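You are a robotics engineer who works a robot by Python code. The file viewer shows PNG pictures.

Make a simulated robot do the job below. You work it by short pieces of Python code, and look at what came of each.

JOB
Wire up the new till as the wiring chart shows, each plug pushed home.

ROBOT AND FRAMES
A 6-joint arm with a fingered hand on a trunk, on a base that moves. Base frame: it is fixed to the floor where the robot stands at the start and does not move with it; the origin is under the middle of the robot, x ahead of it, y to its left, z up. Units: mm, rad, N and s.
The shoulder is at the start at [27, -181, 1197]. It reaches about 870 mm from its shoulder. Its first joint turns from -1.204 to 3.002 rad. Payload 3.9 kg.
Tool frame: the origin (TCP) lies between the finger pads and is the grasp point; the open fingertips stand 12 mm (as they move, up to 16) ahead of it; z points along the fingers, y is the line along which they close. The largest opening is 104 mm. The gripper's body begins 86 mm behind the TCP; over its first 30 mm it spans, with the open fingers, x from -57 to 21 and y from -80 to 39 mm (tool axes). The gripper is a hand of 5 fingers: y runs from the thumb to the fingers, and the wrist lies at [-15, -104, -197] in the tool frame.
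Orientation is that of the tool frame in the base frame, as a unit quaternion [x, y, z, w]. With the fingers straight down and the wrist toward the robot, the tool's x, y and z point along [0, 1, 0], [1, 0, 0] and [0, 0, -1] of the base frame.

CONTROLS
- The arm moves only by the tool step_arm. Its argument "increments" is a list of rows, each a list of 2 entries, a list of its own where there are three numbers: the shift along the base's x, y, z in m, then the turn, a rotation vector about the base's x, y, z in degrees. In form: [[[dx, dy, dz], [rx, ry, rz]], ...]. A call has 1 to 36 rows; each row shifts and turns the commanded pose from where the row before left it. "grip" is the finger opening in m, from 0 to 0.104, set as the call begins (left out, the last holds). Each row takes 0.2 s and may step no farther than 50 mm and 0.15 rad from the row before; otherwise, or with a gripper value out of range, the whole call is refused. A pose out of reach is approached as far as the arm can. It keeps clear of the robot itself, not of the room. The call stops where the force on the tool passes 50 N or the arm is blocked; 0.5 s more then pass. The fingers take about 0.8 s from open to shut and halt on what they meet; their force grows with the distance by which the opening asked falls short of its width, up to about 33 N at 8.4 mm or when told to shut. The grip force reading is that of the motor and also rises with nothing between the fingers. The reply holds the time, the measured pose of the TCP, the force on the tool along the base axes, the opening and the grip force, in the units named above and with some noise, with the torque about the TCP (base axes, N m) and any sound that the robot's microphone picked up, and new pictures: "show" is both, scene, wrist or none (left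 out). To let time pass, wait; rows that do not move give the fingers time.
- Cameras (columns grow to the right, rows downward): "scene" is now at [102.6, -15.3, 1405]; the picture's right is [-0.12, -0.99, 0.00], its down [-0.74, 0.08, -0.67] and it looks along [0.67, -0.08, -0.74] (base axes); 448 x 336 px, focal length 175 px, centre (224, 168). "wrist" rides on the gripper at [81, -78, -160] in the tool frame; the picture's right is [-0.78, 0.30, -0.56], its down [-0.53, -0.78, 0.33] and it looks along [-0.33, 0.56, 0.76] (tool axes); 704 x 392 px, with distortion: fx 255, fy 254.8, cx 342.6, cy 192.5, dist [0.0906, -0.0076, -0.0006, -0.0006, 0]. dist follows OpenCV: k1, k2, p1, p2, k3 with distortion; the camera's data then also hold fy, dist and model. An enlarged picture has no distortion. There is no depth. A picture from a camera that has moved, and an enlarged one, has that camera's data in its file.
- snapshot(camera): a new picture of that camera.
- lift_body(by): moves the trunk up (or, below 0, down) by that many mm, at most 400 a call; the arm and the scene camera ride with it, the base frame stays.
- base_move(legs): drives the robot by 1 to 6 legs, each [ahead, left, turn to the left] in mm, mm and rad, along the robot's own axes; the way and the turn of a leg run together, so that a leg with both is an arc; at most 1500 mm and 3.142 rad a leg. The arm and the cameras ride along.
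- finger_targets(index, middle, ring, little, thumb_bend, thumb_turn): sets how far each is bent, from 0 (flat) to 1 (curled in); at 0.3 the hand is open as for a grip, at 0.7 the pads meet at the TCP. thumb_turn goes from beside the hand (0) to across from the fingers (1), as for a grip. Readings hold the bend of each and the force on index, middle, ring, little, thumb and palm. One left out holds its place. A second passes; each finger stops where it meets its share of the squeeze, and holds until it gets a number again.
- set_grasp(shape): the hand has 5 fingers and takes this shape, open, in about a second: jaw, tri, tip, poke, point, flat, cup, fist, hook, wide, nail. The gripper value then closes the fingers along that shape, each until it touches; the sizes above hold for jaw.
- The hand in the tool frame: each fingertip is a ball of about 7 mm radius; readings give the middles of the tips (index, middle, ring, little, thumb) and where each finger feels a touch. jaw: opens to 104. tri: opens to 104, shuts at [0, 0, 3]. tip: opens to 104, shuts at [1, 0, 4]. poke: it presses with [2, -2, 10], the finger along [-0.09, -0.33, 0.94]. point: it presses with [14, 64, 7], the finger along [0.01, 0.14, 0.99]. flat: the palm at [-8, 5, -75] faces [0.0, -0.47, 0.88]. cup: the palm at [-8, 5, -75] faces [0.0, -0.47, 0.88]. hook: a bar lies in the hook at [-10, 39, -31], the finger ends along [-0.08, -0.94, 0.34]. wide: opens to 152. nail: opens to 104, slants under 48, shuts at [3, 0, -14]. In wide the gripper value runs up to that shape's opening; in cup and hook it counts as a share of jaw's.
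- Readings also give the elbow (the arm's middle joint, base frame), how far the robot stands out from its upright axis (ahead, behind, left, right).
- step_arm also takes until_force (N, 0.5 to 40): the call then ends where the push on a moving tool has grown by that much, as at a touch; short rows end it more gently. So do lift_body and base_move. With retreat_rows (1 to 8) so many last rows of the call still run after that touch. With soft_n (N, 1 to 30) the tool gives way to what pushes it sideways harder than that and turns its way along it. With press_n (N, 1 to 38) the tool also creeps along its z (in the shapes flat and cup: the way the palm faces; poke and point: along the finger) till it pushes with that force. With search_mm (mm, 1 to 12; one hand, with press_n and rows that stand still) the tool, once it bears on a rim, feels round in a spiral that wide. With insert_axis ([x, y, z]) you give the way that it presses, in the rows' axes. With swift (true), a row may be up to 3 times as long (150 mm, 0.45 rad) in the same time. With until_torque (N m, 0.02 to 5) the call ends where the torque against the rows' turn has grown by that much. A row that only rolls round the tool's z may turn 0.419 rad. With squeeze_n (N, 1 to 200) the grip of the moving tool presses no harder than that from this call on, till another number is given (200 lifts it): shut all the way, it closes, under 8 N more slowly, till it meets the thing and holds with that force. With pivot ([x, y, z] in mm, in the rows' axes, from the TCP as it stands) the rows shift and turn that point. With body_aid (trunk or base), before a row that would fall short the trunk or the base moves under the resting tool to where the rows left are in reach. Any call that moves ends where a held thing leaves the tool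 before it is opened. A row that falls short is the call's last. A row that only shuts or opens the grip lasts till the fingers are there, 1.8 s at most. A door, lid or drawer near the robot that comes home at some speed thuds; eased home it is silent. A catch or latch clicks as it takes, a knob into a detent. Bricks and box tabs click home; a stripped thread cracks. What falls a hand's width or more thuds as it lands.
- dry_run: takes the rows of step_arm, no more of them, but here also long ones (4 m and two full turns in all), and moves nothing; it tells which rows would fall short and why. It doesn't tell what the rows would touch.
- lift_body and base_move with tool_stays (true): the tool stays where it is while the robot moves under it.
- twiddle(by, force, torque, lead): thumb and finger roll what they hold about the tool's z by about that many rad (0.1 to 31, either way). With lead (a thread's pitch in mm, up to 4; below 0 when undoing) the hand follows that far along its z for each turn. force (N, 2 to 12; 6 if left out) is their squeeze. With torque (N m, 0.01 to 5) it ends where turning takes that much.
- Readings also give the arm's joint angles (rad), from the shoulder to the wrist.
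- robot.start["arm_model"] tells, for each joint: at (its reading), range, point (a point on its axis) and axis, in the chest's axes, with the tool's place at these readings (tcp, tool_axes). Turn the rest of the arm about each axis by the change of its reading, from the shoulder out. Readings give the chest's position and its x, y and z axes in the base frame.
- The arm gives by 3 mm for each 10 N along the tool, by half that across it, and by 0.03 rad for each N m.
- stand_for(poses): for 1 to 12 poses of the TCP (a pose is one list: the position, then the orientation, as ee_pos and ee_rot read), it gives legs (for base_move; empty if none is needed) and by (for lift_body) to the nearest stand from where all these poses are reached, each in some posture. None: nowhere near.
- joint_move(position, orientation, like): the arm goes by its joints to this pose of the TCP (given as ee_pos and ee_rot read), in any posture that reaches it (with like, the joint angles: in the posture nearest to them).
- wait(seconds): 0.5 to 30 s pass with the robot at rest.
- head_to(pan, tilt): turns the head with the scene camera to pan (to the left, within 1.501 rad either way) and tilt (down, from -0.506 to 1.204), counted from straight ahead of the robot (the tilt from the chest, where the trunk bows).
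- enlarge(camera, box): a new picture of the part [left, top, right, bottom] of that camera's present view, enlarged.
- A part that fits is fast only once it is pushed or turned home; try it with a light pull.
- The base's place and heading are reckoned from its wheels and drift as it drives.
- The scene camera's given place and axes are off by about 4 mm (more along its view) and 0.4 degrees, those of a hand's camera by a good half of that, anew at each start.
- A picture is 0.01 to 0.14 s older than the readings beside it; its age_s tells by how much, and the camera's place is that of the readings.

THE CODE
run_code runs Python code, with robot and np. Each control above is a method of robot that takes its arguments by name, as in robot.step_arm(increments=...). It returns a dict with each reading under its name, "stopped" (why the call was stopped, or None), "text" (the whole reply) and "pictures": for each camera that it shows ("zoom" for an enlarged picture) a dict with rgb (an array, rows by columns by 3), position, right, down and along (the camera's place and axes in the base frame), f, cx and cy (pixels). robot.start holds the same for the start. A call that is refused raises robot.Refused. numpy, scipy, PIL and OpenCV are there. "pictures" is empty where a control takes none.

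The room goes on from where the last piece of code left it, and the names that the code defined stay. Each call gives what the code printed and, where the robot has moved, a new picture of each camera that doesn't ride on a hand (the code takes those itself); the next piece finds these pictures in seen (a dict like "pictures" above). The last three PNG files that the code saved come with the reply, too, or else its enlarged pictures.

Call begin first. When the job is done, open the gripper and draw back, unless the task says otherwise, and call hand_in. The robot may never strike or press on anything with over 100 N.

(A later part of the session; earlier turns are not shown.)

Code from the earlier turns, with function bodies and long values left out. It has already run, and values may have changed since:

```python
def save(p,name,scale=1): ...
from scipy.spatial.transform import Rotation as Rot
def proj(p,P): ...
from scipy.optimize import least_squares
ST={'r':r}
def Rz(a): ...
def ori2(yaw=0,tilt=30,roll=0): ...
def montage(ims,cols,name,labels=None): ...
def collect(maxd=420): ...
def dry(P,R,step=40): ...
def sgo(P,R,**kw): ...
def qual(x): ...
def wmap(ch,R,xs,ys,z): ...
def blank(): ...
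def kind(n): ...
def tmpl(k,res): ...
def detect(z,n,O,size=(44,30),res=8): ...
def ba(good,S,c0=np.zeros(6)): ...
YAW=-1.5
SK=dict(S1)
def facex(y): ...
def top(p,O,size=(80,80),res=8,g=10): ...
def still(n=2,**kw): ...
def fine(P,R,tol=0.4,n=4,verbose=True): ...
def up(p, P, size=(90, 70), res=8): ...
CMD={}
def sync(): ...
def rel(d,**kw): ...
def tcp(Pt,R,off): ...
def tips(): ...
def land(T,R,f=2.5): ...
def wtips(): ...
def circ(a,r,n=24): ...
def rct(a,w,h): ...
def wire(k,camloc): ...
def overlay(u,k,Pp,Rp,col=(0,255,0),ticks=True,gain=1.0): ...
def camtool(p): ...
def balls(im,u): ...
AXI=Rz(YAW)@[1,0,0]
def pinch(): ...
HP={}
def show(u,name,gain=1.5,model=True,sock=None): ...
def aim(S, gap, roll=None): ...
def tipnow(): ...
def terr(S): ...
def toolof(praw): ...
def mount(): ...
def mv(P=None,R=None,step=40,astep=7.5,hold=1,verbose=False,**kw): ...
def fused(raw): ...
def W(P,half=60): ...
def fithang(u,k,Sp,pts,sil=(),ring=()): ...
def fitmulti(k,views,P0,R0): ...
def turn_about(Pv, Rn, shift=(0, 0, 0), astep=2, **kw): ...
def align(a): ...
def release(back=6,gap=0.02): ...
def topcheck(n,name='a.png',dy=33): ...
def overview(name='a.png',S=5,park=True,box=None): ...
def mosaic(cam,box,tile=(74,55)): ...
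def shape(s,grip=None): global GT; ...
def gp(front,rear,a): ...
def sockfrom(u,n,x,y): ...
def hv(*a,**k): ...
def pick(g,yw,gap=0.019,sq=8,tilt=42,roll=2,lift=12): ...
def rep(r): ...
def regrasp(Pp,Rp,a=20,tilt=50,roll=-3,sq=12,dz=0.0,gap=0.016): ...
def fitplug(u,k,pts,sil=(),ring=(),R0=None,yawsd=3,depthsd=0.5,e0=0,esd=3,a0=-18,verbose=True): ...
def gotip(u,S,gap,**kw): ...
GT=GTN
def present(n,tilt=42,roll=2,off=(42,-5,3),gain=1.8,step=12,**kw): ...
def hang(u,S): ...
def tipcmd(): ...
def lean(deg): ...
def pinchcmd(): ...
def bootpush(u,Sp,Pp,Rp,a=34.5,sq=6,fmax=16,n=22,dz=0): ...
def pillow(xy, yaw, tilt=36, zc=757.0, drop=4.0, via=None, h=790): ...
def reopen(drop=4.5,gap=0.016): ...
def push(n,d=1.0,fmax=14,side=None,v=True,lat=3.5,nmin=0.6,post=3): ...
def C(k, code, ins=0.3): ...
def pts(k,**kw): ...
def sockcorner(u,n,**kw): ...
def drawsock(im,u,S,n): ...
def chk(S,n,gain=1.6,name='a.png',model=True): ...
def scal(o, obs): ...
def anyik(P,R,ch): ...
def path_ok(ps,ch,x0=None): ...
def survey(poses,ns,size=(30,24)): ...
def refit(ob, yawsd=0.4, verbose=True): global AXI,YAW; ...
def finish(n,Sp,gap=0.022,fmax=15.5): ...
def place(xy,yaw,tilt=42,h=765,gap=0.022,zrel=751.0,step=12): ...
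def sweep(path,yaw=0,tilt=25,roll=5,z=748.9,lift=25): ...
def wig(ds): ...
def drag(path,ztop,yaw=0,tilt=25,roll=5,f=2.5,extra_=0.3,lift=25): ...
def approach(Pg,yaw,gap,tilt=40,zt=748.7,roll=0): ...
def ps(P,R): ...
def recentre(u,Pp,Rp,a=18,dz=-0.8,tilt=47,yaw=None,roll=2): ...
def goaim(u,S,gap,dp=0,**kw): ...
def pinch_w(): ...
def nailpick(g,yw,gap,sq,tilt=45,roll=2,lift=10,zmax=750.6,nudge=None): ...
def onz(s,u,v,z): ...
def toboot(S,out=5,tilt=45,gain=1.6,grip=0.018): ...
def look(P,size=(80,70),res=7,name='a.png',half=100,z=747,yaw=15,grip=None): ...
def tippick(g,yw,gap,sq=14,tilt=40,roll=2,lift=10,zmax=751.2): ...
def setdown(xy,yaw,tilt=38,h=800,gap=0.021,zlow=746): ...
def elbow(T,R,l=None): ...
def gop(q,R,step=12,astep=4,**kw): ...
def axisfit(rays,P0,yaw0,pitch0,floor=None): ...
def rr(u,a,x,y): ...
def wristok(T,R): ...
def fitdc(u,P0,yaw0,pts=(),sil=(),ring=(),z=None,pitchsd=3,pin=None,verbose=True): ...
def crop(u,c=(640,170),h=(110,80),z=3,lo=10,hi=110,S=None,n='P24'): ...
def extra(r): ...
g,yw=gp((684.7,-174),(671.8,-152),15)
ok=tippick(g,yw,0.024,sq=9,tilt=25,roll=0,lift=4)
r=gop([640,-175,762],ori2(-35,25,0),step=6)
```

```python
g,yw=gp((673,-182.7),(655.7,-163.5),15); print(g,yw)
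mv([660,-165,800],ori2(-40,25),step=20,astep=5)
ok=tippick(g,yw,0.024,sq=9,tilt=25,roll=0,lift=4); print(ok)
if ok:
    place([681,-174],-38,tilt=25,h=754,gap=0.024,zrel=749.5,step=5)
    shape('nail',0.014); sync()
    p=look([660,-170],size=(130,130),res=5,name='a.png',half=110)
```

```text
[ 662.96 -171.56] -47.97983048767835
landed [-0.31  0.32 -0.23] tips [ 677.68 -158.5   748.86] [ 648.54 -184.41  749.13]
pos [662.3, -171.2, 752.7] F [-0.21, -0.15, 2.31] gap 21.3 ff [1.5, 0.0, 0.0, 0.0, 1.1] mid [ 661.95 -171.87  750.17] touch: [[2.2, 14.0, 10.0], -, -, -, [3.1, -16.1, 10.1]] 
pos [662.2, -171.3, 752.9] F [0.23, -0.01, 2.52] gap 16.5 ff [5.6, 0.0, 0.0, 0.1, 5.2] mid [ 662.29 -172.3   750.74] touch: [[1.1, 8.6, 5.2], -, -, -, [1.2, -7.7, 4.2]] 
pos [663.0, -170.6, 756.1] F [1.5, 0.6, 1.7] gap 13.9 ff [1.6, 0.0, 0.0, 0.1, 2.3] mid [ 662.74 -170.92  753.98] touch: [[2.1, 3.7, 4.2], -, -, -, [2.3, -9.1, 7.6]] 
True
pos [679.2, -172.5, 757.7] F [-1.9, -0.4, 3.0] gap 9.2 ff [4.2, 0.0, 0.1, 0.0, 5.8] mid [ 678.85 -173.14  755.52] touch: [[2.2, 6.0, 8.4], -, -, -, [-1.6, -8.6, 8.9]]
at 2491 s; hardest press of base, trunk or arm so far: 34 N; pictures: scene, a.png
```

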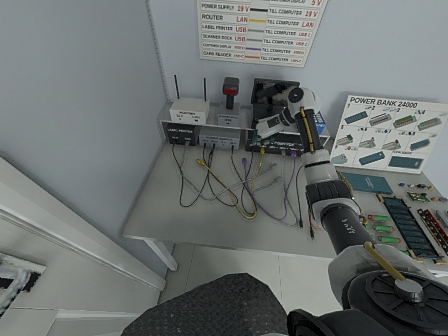

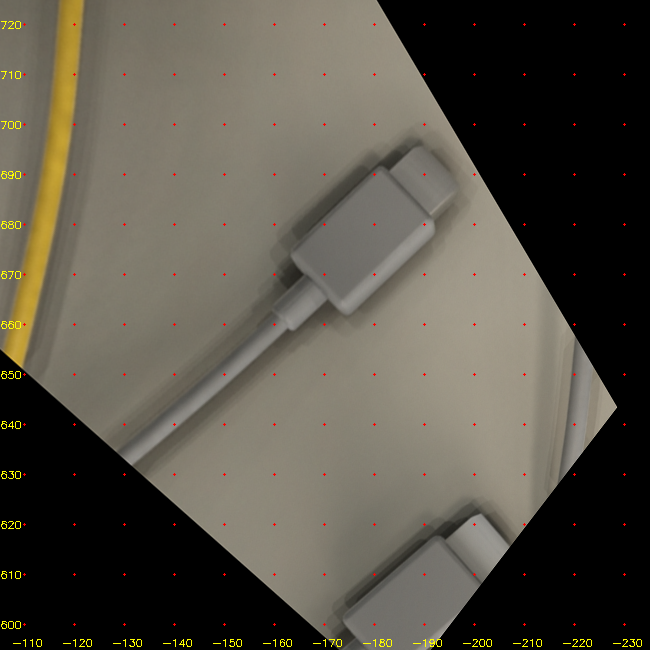

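```python
def bootland(g,yw,tilt=36,roll=1,gap=0.013):
    T,Rg=approach(g,yw,gap,tilt=tilt,roll=roll,zt=749.5); land(T,Rg)
    r=still(5,press_n=3,insert_axis=[0,0,-1]); rep(r); sync(); u=hv()
    im=show(u,None,model=False,gain=1.6); save(dict(rgb=im),'a.png'); return u
def bootclose(sq=11,lift=12):
    r=still(7,grip=0.0,squeeze_n=sq,press_n=3,insert_axis=[0,0,-1]); rep(r); u3=hv()
    sync(); r=rel([0,0,lift],step=3); rep(r); u4=hv()
    montage([show(x,None,model=False,gain=1.7) for x in (u3,u4)],2,'a.png'); return u3,u4
g,yw=gp((685,-187),(667.5,-168.5),34.5); print(g,yw)
mv([665,-160,800],ori2(-40,30),step=20,astep=5)
u=bootland(g,yw)
```

```text
[ 661.29 -161.94] -46.5911402711946
landed [ 1.03  0.58 -0.35] tips [ 674.25 -151.73  748.39] [ 652.41 -170.91  749.82]
pos [670.7, -168.9, 739.0] F [-0.02, 0.33, 2.65] gap 13.0 ff [1.1, 0.0, 0.1, 0.0, 1.6] mid [ 663.56 -161.72  748.89] touch: [[7.4, 8.8, -5.9], -, -, -, [8.0, -8.8, -8.0]]
at 2500 s; hardest press of base, trunk or arm so far: 34 N; pictures: scene, a.png
```

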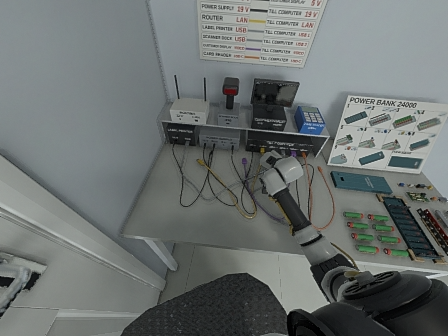

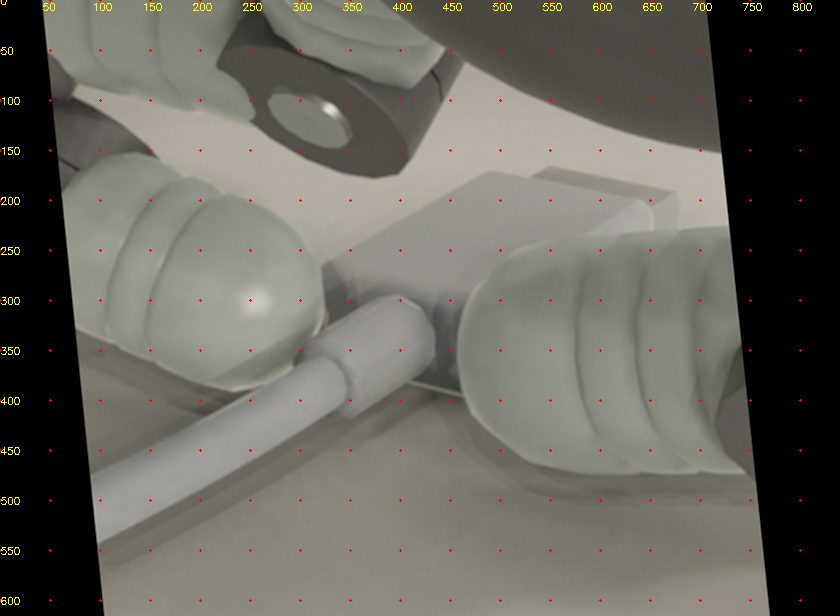

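```python
u3,u4=bootclose(11,12)
```

```text
pos [670.9, -170.1, 739.5] F [0.57, 0.19, 3.38] gap 2.2 ff [11.1, 0.0, 0.1, 0.0, 8.0] mid [ 661.1  -161.96  748.88] touch: [[4.8, 4.4, -8.0], -, -, -, [2.9, -4.4, -7.6]] 
pos [670.5, -167.6, 749.9] F [0.7, 0.9, 1.3] gap 1.9 ff [3.9, 0.1, 0.0, 0.0, 4.2] mid [ 662.19 -160.27  759.73] touch: [[2.8, 1.8, -8.4], -, -, -, [1.9, -3.3, -7.9]]
at 2504 s; hardest press of base, trunk or arm so far: 34 N; pictures: scene, a.png
```

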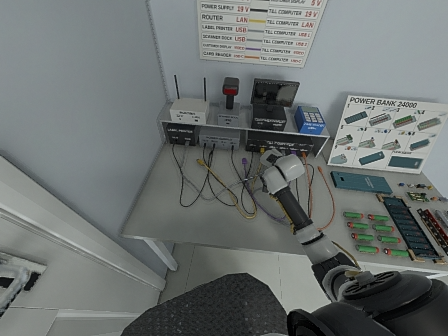

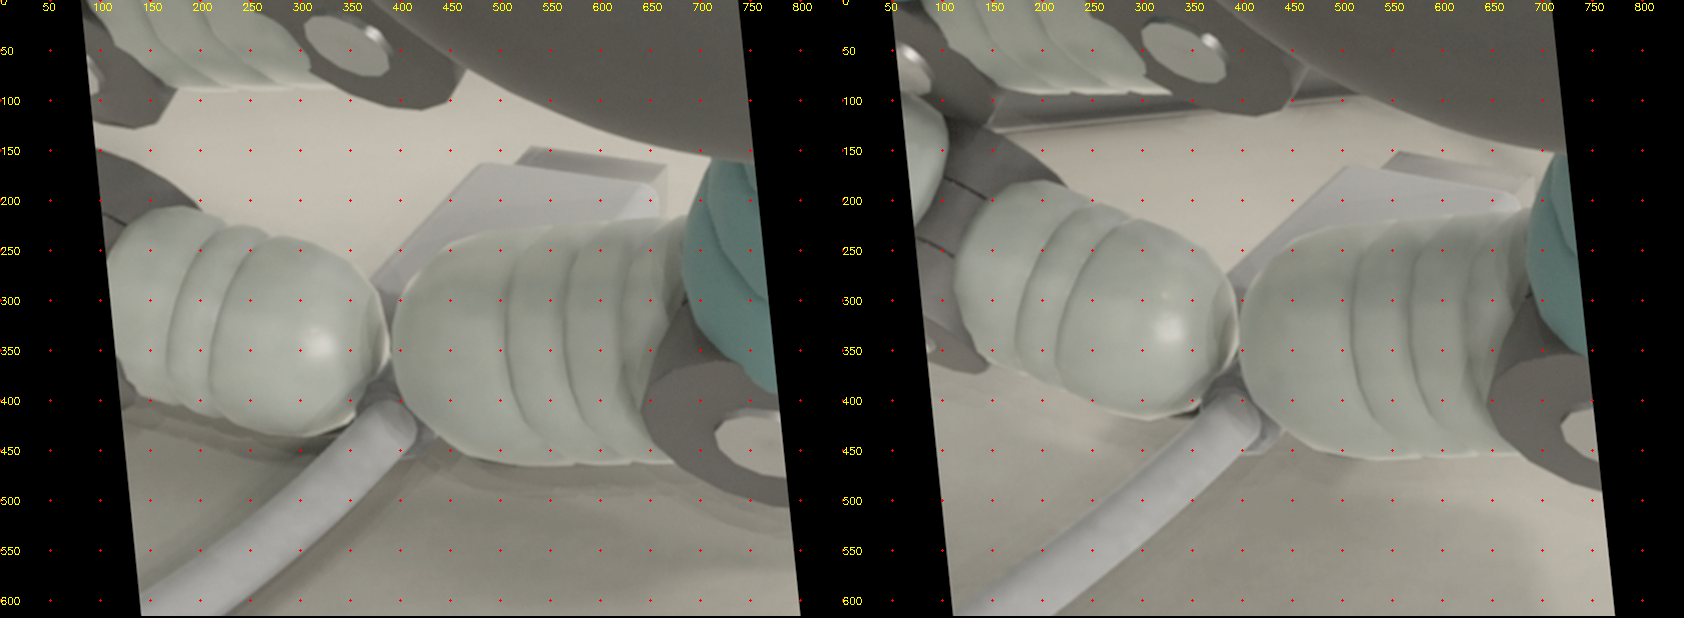

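```python
HP['k']='usb'
gop([668,-168,770],ori2(-30,36,1),step=6,astep=2.5)
gop([685,-175,773],ori2(-10,36,1),step=6,astep=2.5)
r=gop([706,-183,775],ori2(YAW+2,36,1),step=5,astep=2.5); r=still(2); rep(r); u5=hv()
save(dict(rgb=drawsock(show(u5,None,gain=1.8,model=False),u5,SK['TUSB1'],'TUSB1')),'a.png')
```

```text
pos [717.1, -181.7, 764.3] F [0.46, 0.37, -0.26] gap 1.8 ff [3.6, 0.0, 0.0, 0.0, 4.1] mid [ 706.06 -182.74  774.12] touch: [[4.1, 1.9, -7.6], -, -, -, [2.2, -4.8, -7.8]]
at 2510 s; hardest press of base, trunk or arm so far: 34 N; pictures: scene, a.png
```

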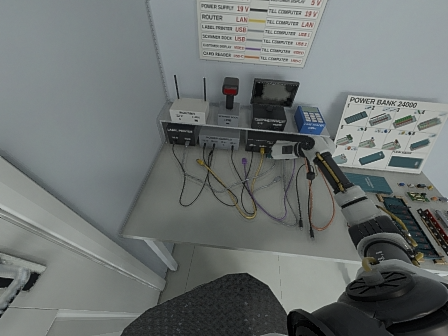

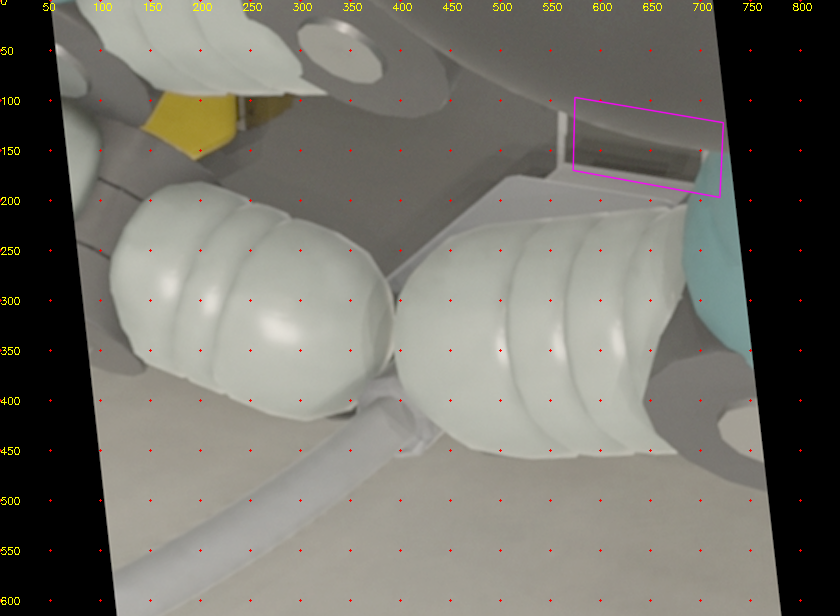

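```python
save(dict(rgb=crop(u5,c=(600,180),h=(140,90),z=4,lo=20,hi=170)),'a.png')
```

```text
at 2510 s; hardest press of base, trunk or arm so far: 34 N; pictures: a.png
```

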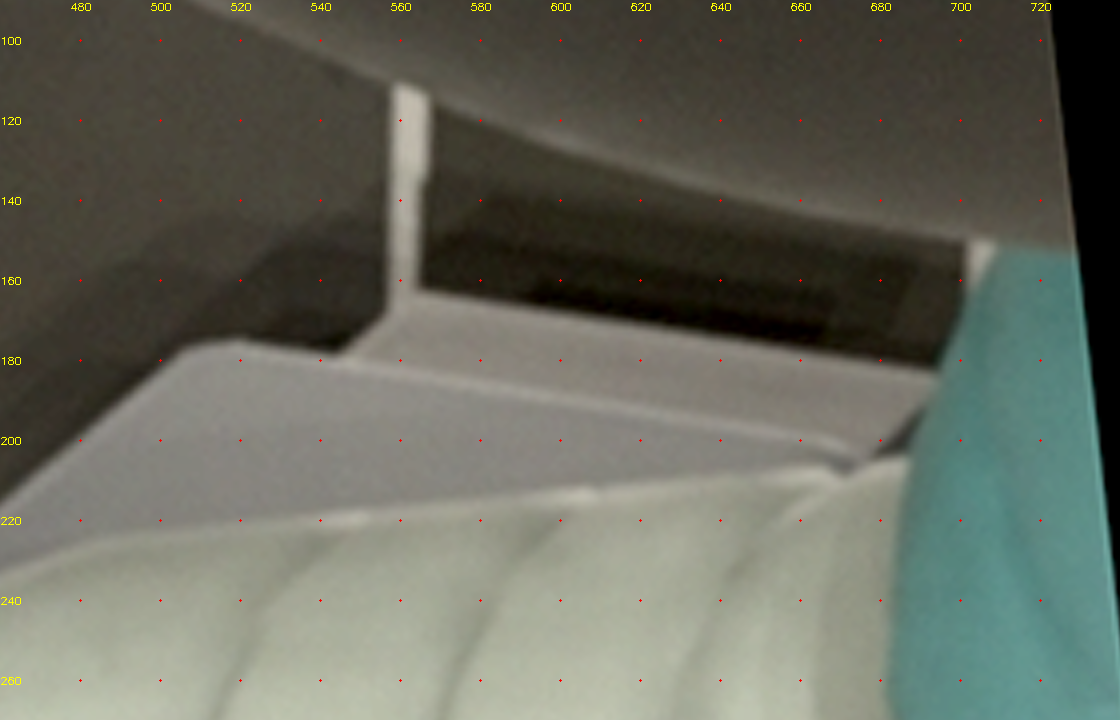

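```python
r=rel([2,-2,-2.5],step=1.5); r=still(3); rep(r); u6=hv()
save(dict(rgb=crop(u6,c=(590,170),h=(140,90),z=4,lo=20,hi=170,S=SK['TUSB1'],n='TUSB1')),'a.png')
```

```text
pos [720.0, -185.2, 762.3] F [0.29, -0.32, -0.24] gap 1.8 ff [3.6, 0.0, 0.1, 0.0, 4.1] mid [ 708.96 -186.24  772.12] touch: [[3.4, 2.5, -7.7], -, -, -, [2.1, -4.1, -8.1]]
at 2513 s; hardest press of base, trunk or arm so far: 34 N; pictures: scene, a.png
```

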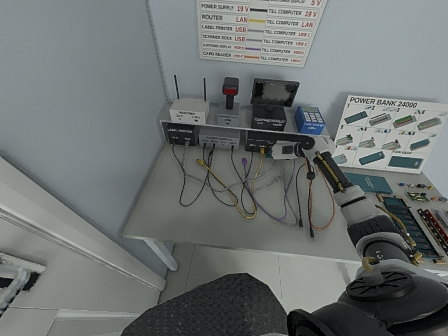

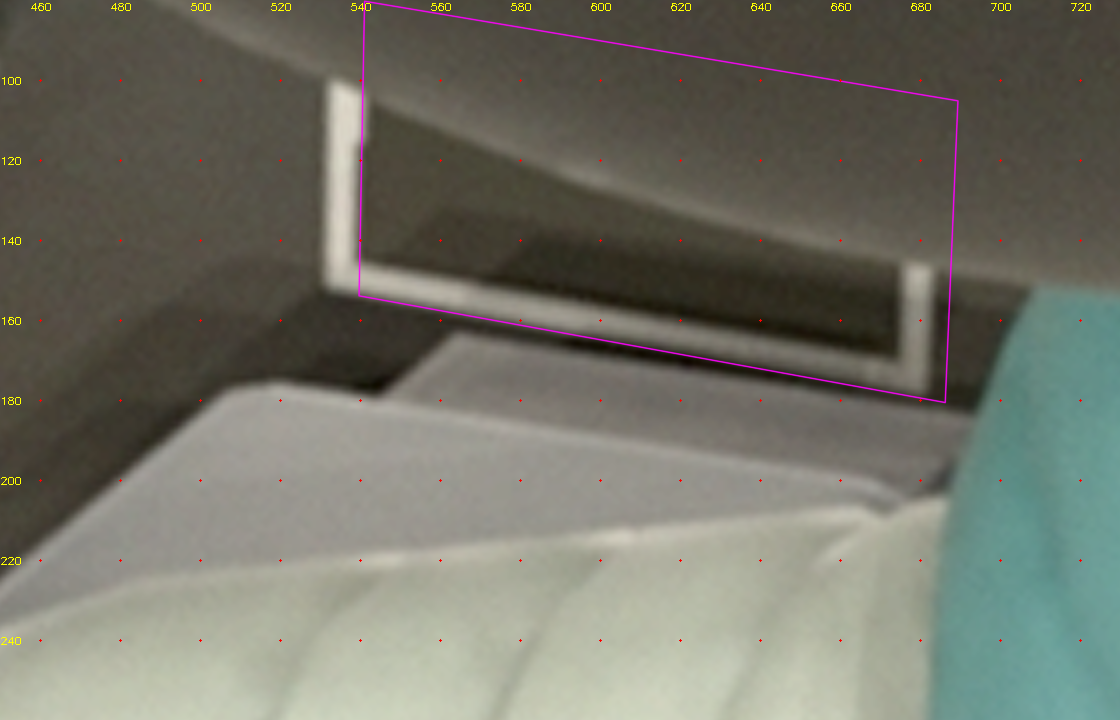

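```python
Sp=sockcorner(u6,'TUSB1',bl=(531,152),br=(682,178))
P,R=u6['tool']
def fitbox(u,k,pts,pin=32,pinsd=0.7,yaw0=0,latsd=1.5):
    P,R=u['tool']; G=P+R@u['mid']; R0=Rz(yaw0); P0=G+R0@[pin,0,-3]; sc=u['f']/np.linalg.norm(P0-u['position'])
    def get(v): return P0+v[:3],R0@Rot.from_rotvec(np.radians(v[3:])).as_matrix()
    def f(v):
        Pp,Rp=get(v); e=[]
        for a,w,h,x,y in pts: e+=list((proj(u,Pp+Rp@[a,w,h])[0]-[x,y])/sc/0.3)
        loc=Rp.T@(G-Pp); e+=[(loc[0]+pin)/pinsd,(loc[1]-1)/latsd,v[3]/10,v[4]/15,v[5]/15]
        return np.array(e)
    s=least_squares(f,np.zeros(6)); Pp,Rp=get(s.x)
    print('plug front',Pp,'ypr',Rot.from_matrix(Rp).as_euler('ZYX',degrees=True)*[1,-1,1],'pinch in plug',Rp.T@(G-Pp),'res',np.round(s.fun,1))
    HP.update(k=k,P=R.T@(Pp-P),R=R.T@Rp); return Pp,Rp
Pp,Rp=fitbox(u6,'usb',pts('usb',Ttl=(565,164),Ttr=(696,184),ftl=(511,177),ftr=(674,202),boot=(392,420)),pin=31.5)
save(dict(rgb=show(u6,None,gain=1.8)),'b.png')
r=goaim(u6,Sp,3.0); r=still(2); rep(r); u7=hv()
montage([drawsock(show(u7,None,gain=1.8),u7,Sp,'TUSB1'),crop(u7,c=(600,180),h=(130,90),z=3,lo=20,hi=170,S=Sp,n='TUSB1')],2,'a.png')
```

```text
socket [[ 0.    0.83 -0.  ]
 [ 0.    0.36  0.14]]
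plug front [ 740.05 -186.42  768.4 ] ypr [ 2.04  2.12 -0.45] pinch in plug [-31.72   2.1    5.08] res [ 0.8  0.3 -0.   0.2 -1.3 -0.5  0.4 -0.1 -0.   0.1 -0.3  0.7 -0.  -0.1  0.1]
pos [727.1, -176.5, 765.0] F [0.01, -0.17, -0.16] gap 1.8 ff [3.6, 0.0, 0.1, 0.0, 4.1] mid [ 716.32 -176.99  775.14] touch: [[4.2, 2.4, -8.2], -, -, -, [3.3, -4.2, -8.0]]
at 2515 s; hardest press of base, trunk or arm so far: 34 N; pictures: scene, b.png, a.png
```

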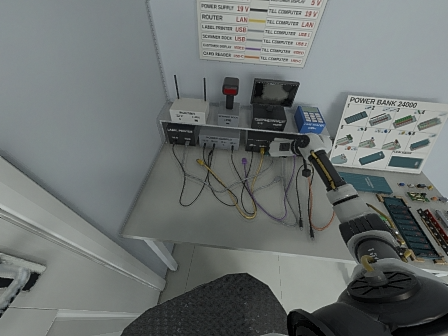

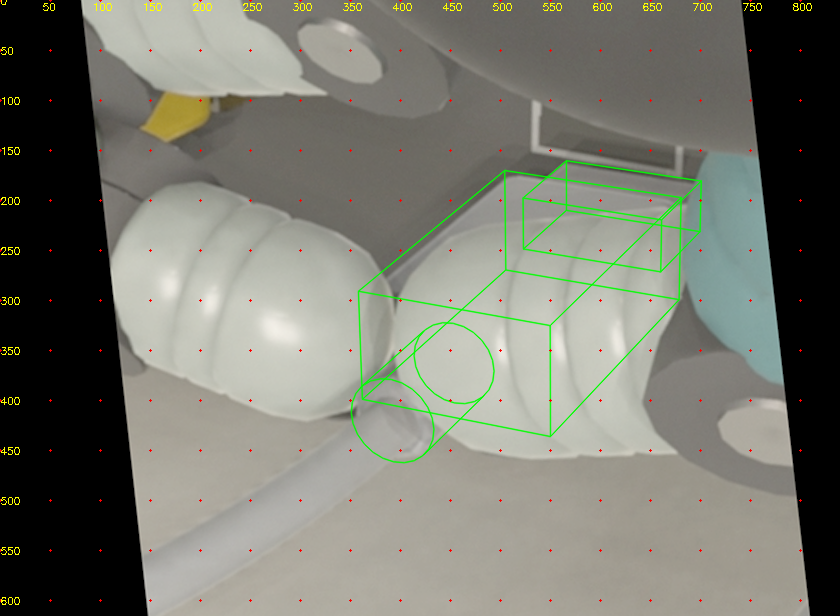

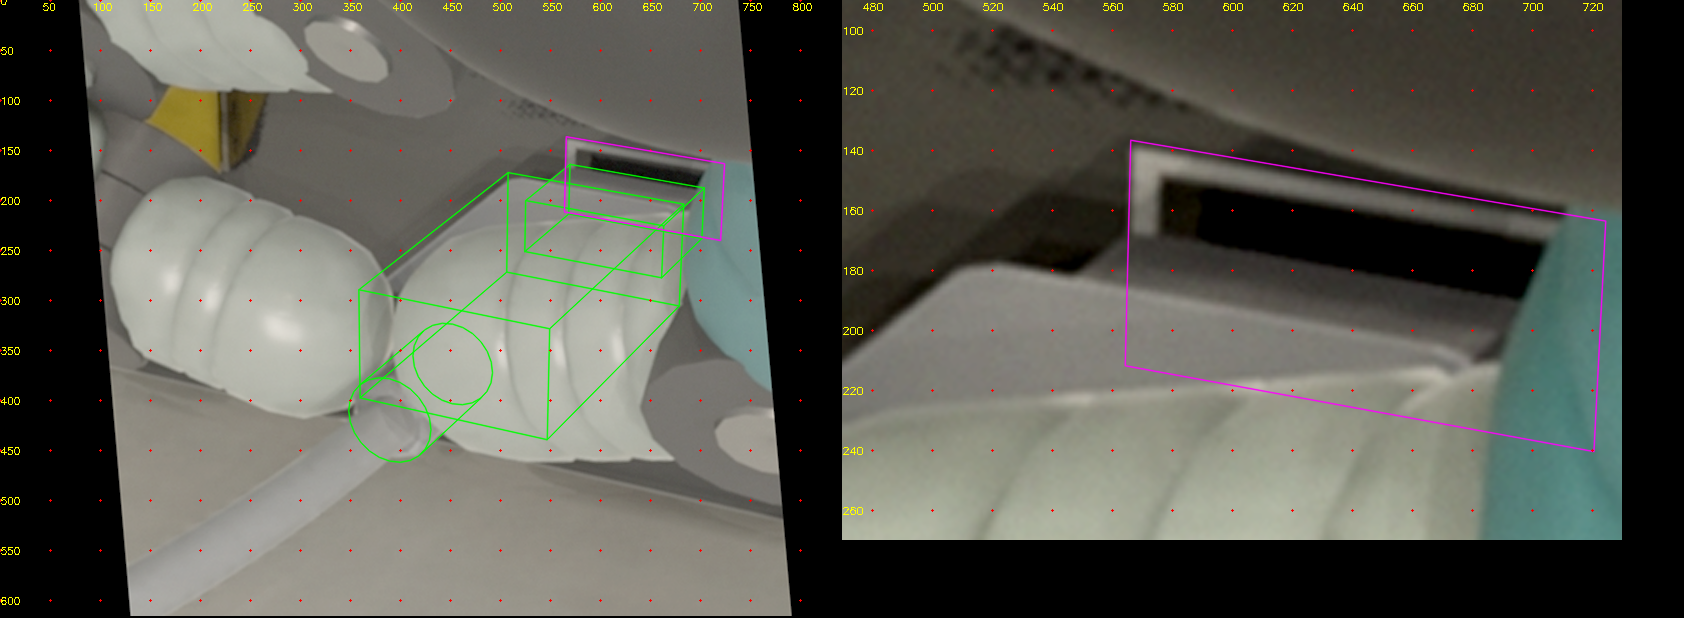

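```python
push(10,d=0.8,fmax=1.2,lat=2.0); u8=hv(); rep(ST['r'])
montage([show(u8,None,gain=1.8,model=False),crop(u8,c=(600,180),h=(130,90),z=3,lo=20,hi=170,S=Sp,n='TUSB1')],2,'a.png')
```

```text
1: x727 F(0.0 -0.0 -0.1) N4/4 | 2: x728 F(-0.8 0.3 -0.2) N4/4 | 3: x730 F(-1.3 -0.4 0.1) N4/4
pos [729.7, -176.4, 764.1] F [-1.1, 0.05, 0.17] gap 2.0 ff [4.0, 0.0, 0.1, 0.1, 4.3] mid [ 718.57 -177.18  774.37] touch: [[4.6, 2.0, -8.2], -, -, -, [3.0, -4.7, -8.0]]
at 2518 s; hardest press of base, trunk or arm so far: 34 N; pictures: scene, a.png
```

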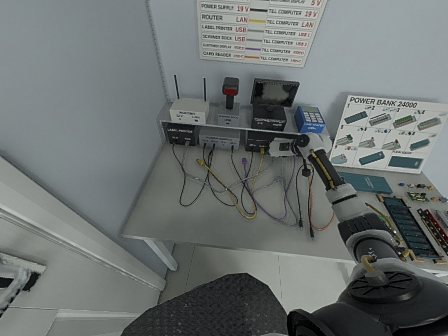

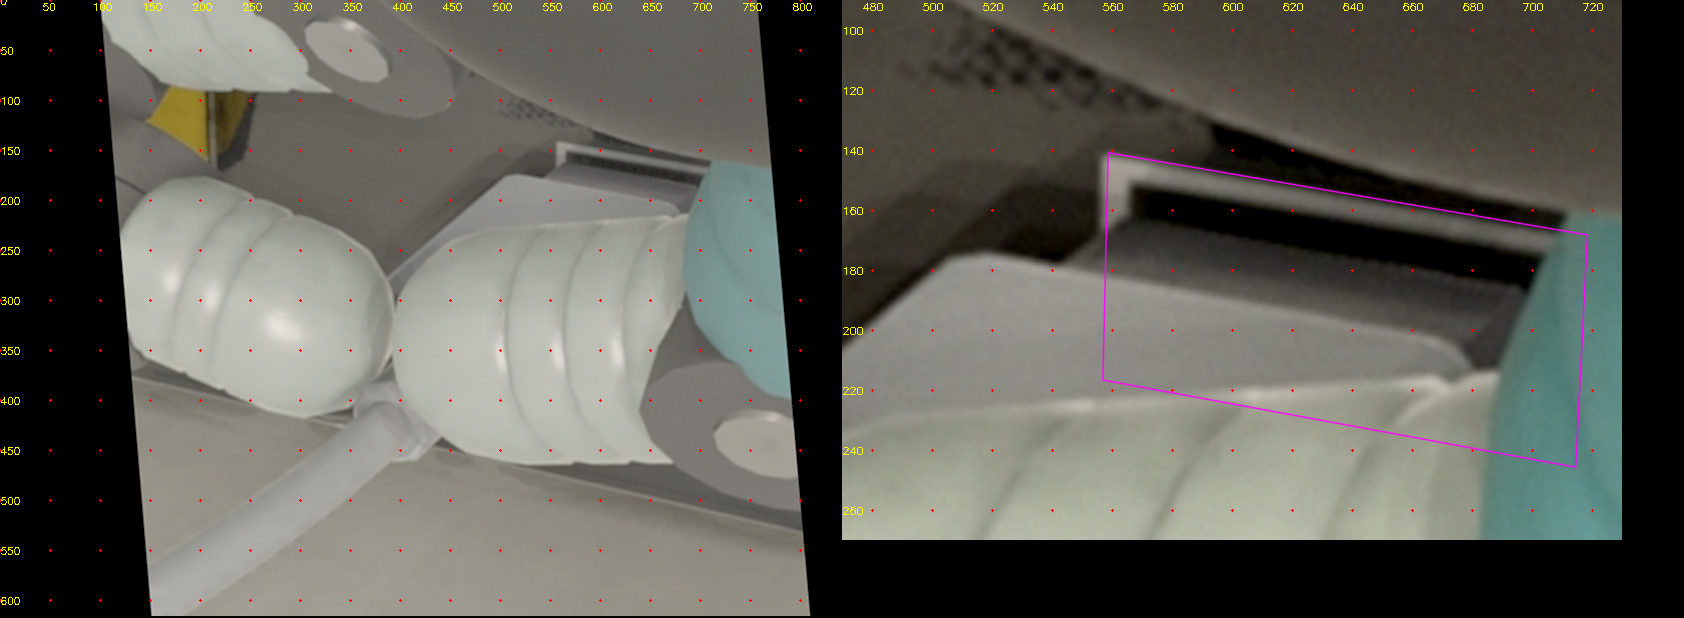

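```python
rel(-AXI*2.2,step=1); rel([0,-0.3,0.8],step=1); push(10,d=0.8,fmax=1.2,lat=2.0); u9=hv(); rep(ST['r'])
montage([show(u9,None,gain=1.8,model=False),crop(u9,c=(600,180),h=(130,90),z=3,lo=20,hi=170,S=Sp,n='TUSB1')],2,'a.png')
```

```text
1: x728 F(-0.4 -0.0 -0.4) N3/3 | 2: x729 F(-1.8 0.1 -0.1) N4/5
pos [729.1, -174.8, 765.5] F [-1.89, 0.0, -0.3] gap 0.5 ff [3.5, 0.1, 0.0, 0.1, 4.5] mid [ 718.52 -175.69  775.12] touch: [[4.4, 2.7, -7.0], -, -, -, [4.5, -4.6, -7.1]]
at 2522 s; hardest press of base, trunk or arm so far: 34 N; pictures: scene, a.png
```

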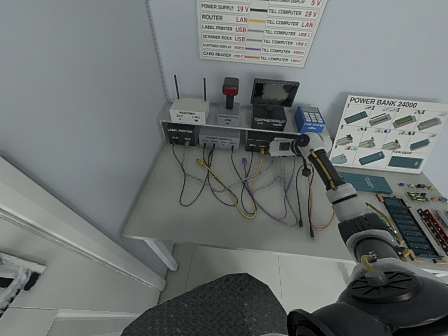

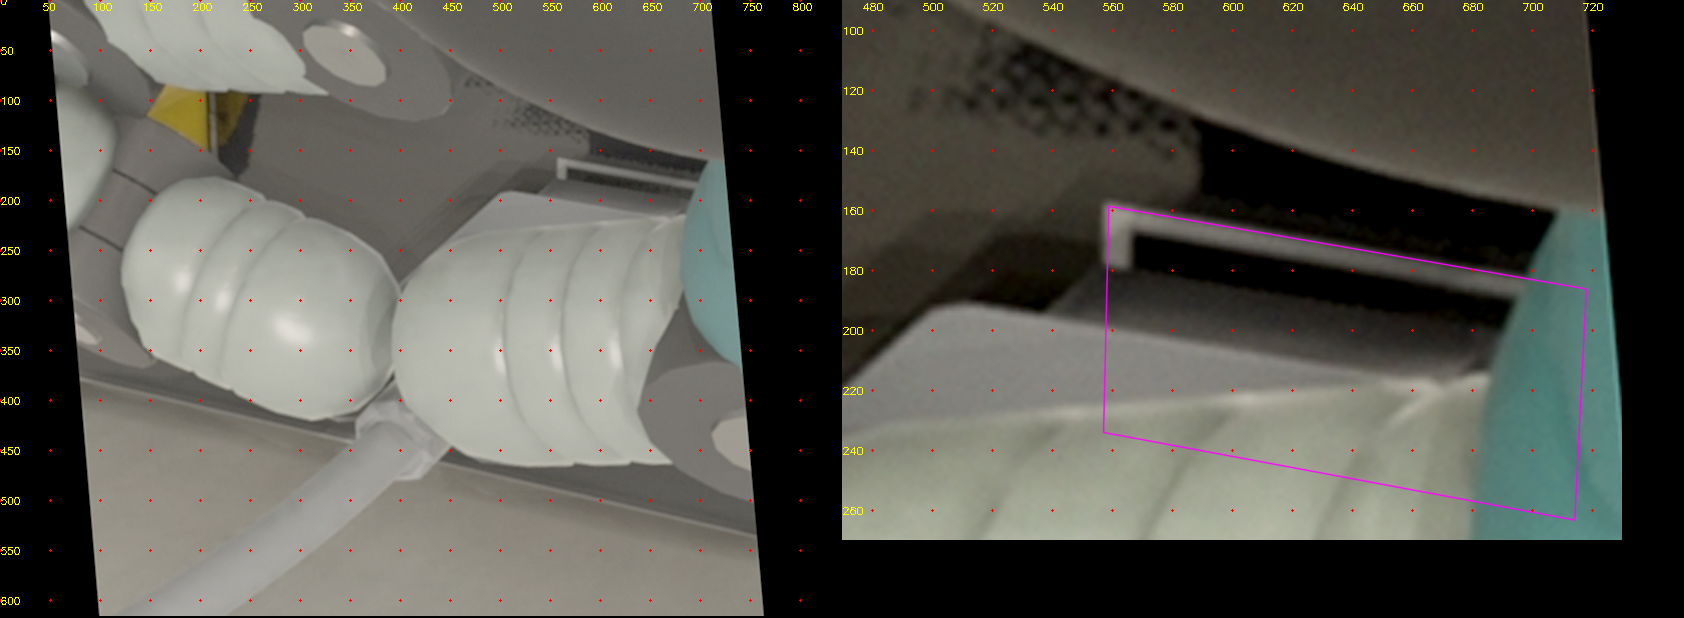

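```python
rel(-AXI*5,step=2); r=gop([700,-172,760],ori2(-12,36,1),step=6,astep=3); rep(r)
r=gop([678,-163,756],ori2(-35,36,1),step=6,astep=3); rep(r)
r=mv(tcp([678,-163,749.5],CMD['R'],GT),step=2,until_force=2); r=still(5,grip=0.014); rel([0,0,30],step=10)
mv([680,-120,830],ori2(-10,25)); shape('tip',0.03); sync()
p=look([665,-140],size=(160,150),res=4.5,name='a.png',half=130)
```

```text
pos [711.0, -172.1, 750.7] F [-0.1, -0.1, -0.3] gap 0.6 ff [4.1, 0.0, 0.1, 0.1, 4.1] mid [ 700.36 -170.76  760.74] touch: [[6.8, 1.6, -7.3], -, -, -, [7.5, -3.4, -7.8]] 
pos [688.0, -167.2, 744.7] F [0.5, 0.6, 0.5] gap 0.7 ff [4.1, 0.0, 0.0, 0.0, 4.0] mid [ 678.29 -162.01  754.48] touch: [[6.9, 1.7, -6.7], -, -, -, [7.2, -4.6, -7.7]]
at 2538 s; hardest press of base, trunk or arm so far: 34 N; pictures: scene, a.png
```

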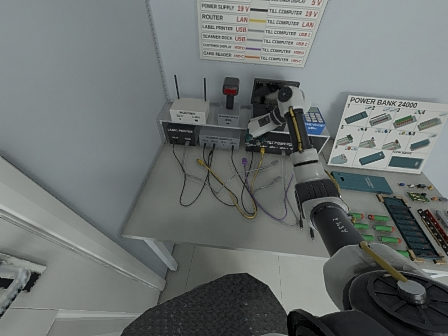

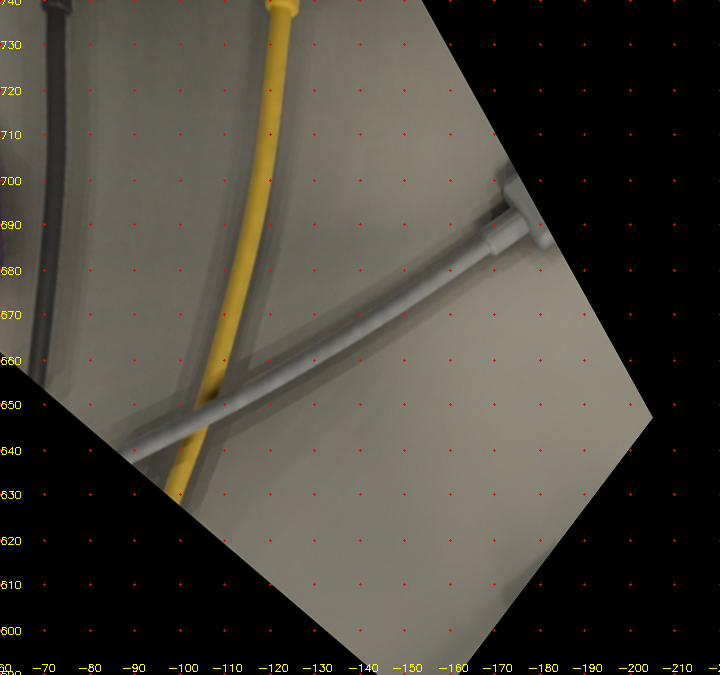

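```python
g,yw=gp((709.7,-46.8),(684,-47.8),15); print(g,yw)
mv([680,-50,820],ori2(0,25))
ok=tippick(g+[0,1.5],yw,0.027,sq=10,tilt=25,roll=-3,lift=8); print(ok)
```

```text
[694.71 -47.38] 2.2282836559416133
landed [0.09 0.07 0.7 ] tips [694.72 -24.29 747.9 ] [695.97 -66.16 751.2 ]
pos [693.7, -44.7, 752.9] F [-0.23, 0.52, 1.9] gap 24.7 ff [2.9, 0.1, 0.0, 0.1, 0.0] mid [695.48 -45.07 749.99] touch: [[3.1, 22.1, 11.9], -, -, -, -] 
pos [693.7, -44.3, 754.2] F [-0.12, 0.01, 2.04] gap 15.0 ff [10.0, 0.0, 0.1, 0.0, 9.4] mid [694.98 -44.97 750.73] touch: [[0.4, 11.3, 4.6], -, -, -, [-0.2, -10.5, 2.8]] 
pos [695.2, -46.0, 760.0] F [0.1, -0.2, 0.2] gap 15.8 ff [5.2, 0.0, 0.0, 0.0, 5.2] mid [696.42 -46.44 757.22] touch: [[-0.2, 11.3, 4.0], -, -, -, [0.1, -10.4, 3.3]] 
True
at 2549 s; hardest press of base, trunk or arm so far: 34 N; pictures: scene, a.png
```

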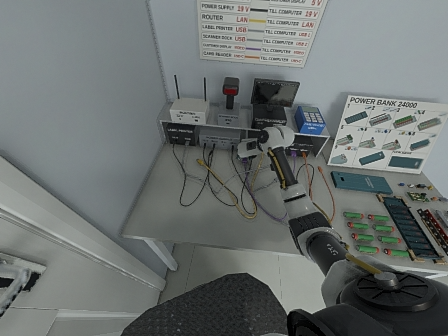

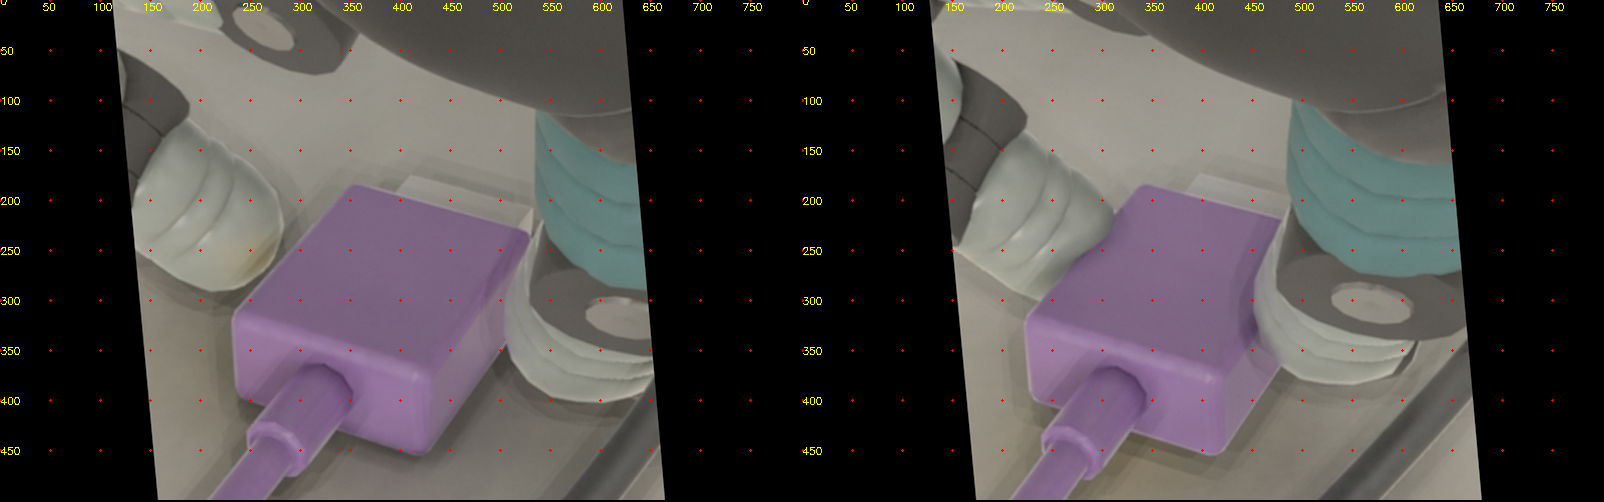

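```python
gop([690,-50,788],ori2(0,25,0),step=8); r=gop([672,-100,788],ori2(-22,25,0),step=8,astep=3); rep(r)
r=gop([640,-148,780],ori2(-42,25,0),step=8,astep=3); rep(r)
place([636,-150],-42,tilt=25,h=765,gap=0.028,zrel=749.8,step=6)
p=look([665,-165],size=(140,140),res=5,name='a.png',half=130)
```

```text
pos [671.2, -99.7, 792.2] F [-0.7, 0.7, 0.3] gap 15.8 ff [4.8, 0.1, 0.1, 0.0, 4.8] mid [ 672.17 -100.47  789.39] touch: [[0.5, 10.5, 4.2], -, -, -, [0.0, -10.6, 2.4]] 
pos [638.1, -149.1, 783.4] F [-0.3, 0.4, 0.3] gap 16.3 ff [4.9, 0.1, 0.0, 0.0, 4.8] mid [ 638.75 -150.17  780.59] touch: [[-0.6, 10.6, 4.8], -, -, -, [0.8, -10.4, 2.3]] 
pos [636.4, -149.9, 769.7] F [0.5, -0.5, -0.1] gap 13.2 ff [4.7, 0.0, 0.1, 0.0, 4.7] mid [ 637.84 -151.4   766.58] touch: [[0.2, 10.4, 4.4], -, -, -, [-1.5, -11.5, 3.9]]
at 2564 s; hardest press of base, trunk or arm so far: 34 N; pictures: scene, a.png
```

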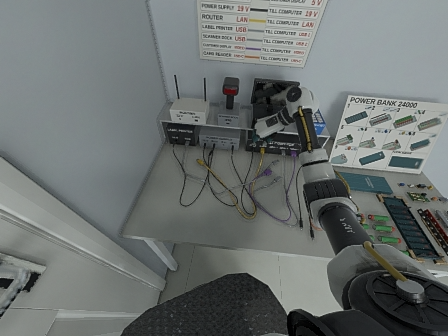

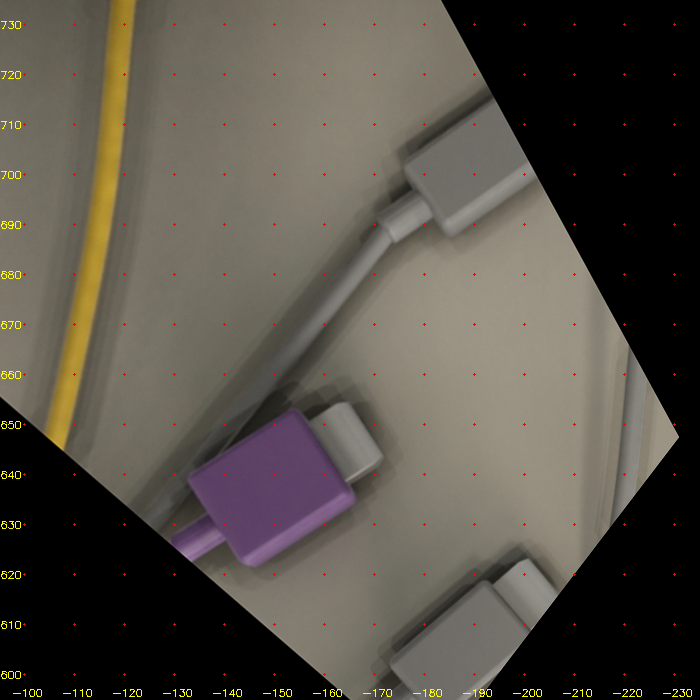

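```python
p=look([700,-190],size=(70,60),res=8,name='b.png',half=70)
g,yw=gp((709,-202.5),(694.5,-181),17); print(g,yw)
mv([690,-175,800],ori2(-45,28),step=20,astep=5)
ok=tippick(g,yw,0.023,sq=9,tilt=28,roll=0,lift=6); print(ok)
```

```text
[ 699.49 -188.41] -56.0035408517495
landed [-1.22  0.4   0.73] tips [ 713.54 -178.47  749.93] [ 683.18 -198.73  750.43]
pos [697.0, -185.6, 752.0] F [0.11, 0.45, 1.82] gap 22.0 ff [0.1, 0.0, 0.0, 0.0, 2.3] mid [ 697.63 -187.63  749.46] touch: [-, -, -, -, [3.2, -22.2, 12.1]] 
pos [697.1, -186.1, 751.5] F [0.14, -0.02, 2.03] gap 18.3 ff [6.4, 0.0, 0.1, 0.0, 6.2] mid [ 696.7  -187.13  749.35] touch: [[1.5, 7.3, 2.9], -, -, -, [1.0, -8.7, 3.3]] 
pos [699.4, -187.3, 756.6] F [0.5, 0.7, 0.2] gap 13.8 ff [1.0, 0.1, 0.0, 0.1, 0.7] mid [ 697.83 -187.75  754.35] touch: [[2.5, 4.2, 4.9], -, -, -, [3.8, -8.0, 6.8]] 
False
at 2578 s; hardest press of base, trunk or arm so far: 34 N; pictures: scene, b.png, a.png
```

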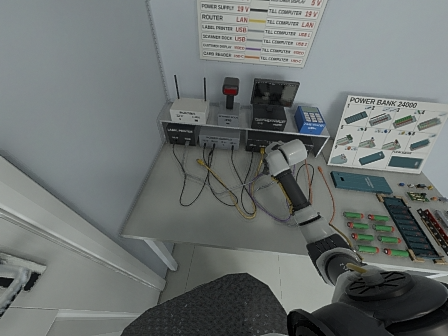

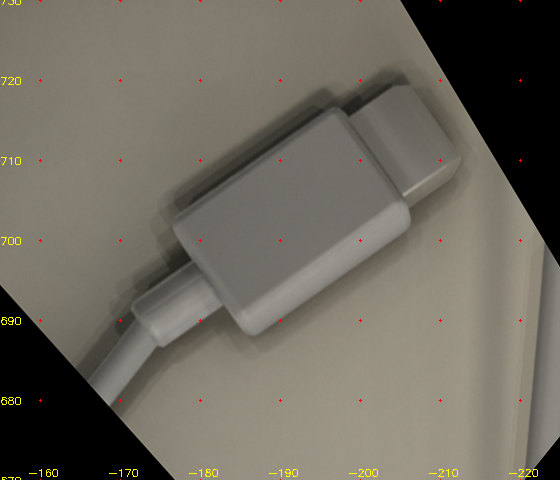

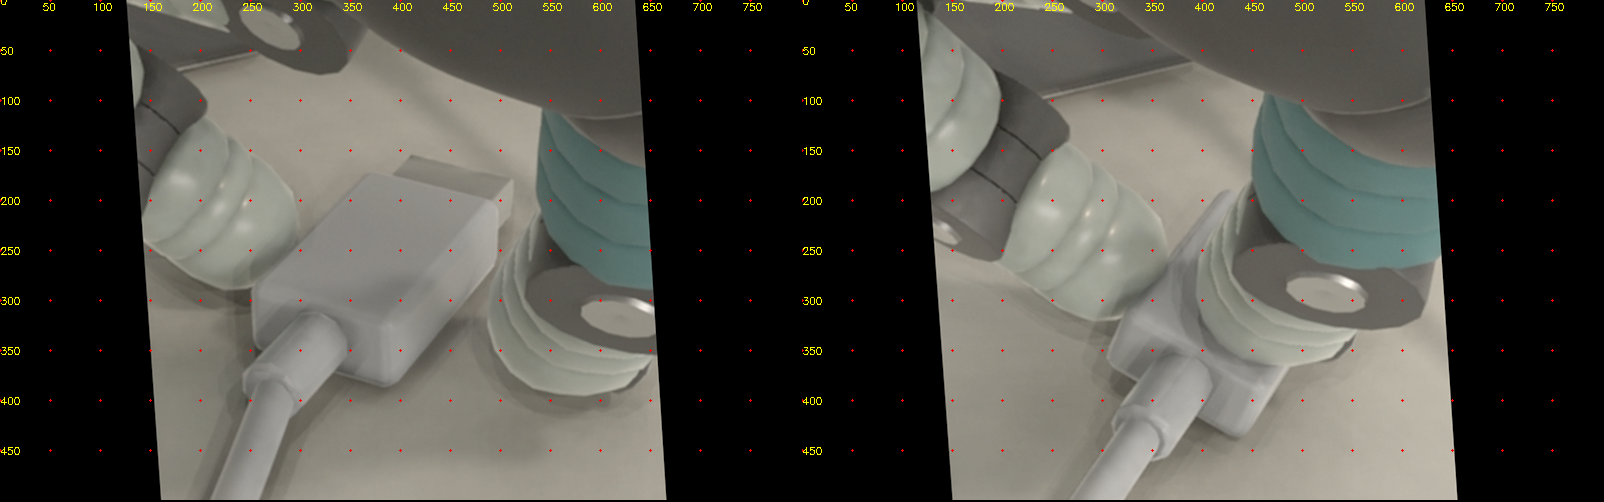

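```python
r=still(4,grip=0.024); rel([0,0,30],step=10); mv([680,-160,830],ori2(-20,25),step=20,astep=5); shape('nail',0.023); sync()
p=look([695,-190],size=(90,80),res=7,name='b.png',half=80)
```

```text
at 2588 s; hardest press of base, trunk or arm so far: 34 N; pictures: scene, b.png
```

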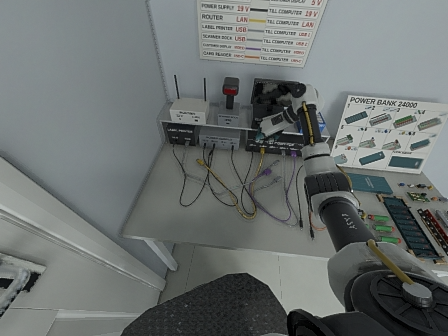

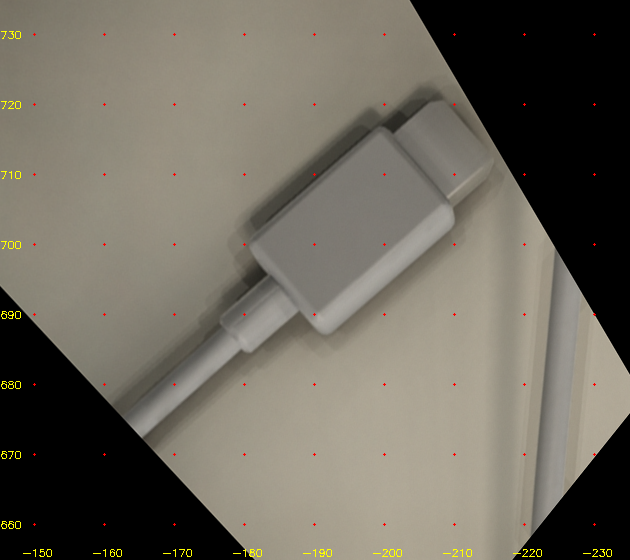

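```python
g,yw=gp((710,-205),(693.3,-186),18); print(g,yw)
mv([690,-178,800],ori2(-50,32),step=20,astep=5)
ok=nailpick(g,-59,0.024,9,tilt=36,roll=0,lift=8,zmax=751); print(ok)
```

```text
[ 698.12 -191.48] -48.68623024278537
landed [-0.91  0.35 -1.03] tips [ 716.42 -181.46  749.06] [ 681.28 -201.02  750.24]
pos [704.1, -200.1, 738.0] F [0.28, -0.63, 2.52] gap 24.9 ff [3.6, 0.0, 0.1, 0.0, 0.1] mid [ 698.61 -191.6   748.77] touch: [[5.8, 14.8, -7.3], -, -, -, -] 
pos [705.0, -199.6, 739.3] F [0.72, 0.68, 3.65] gap 11.9 ff [12.4, 0.1, 0.1, 0.0, 8.3] mid [ 699.02 -190.57  748.82] touch: [[1.9, 7.8, -9.4], -, -, -, [2.0, -8.7, -13.2]] 
pos [704.4, -200.8, 746.6] F [-0.2, 0.0, 0.7] gap 11.3 ff [4.6, 0.1, 0.1, 0.1, 4.5] mid [ 698.43 -192.19  756.07] touch: [[1.6, 7.9, -11.7], -, -, -, [3.9, -8.0, -14.8]] 
True
at 2601 s; hardest press of base, trunk or arm so far: 34 N; pictures: scene, a.png
```

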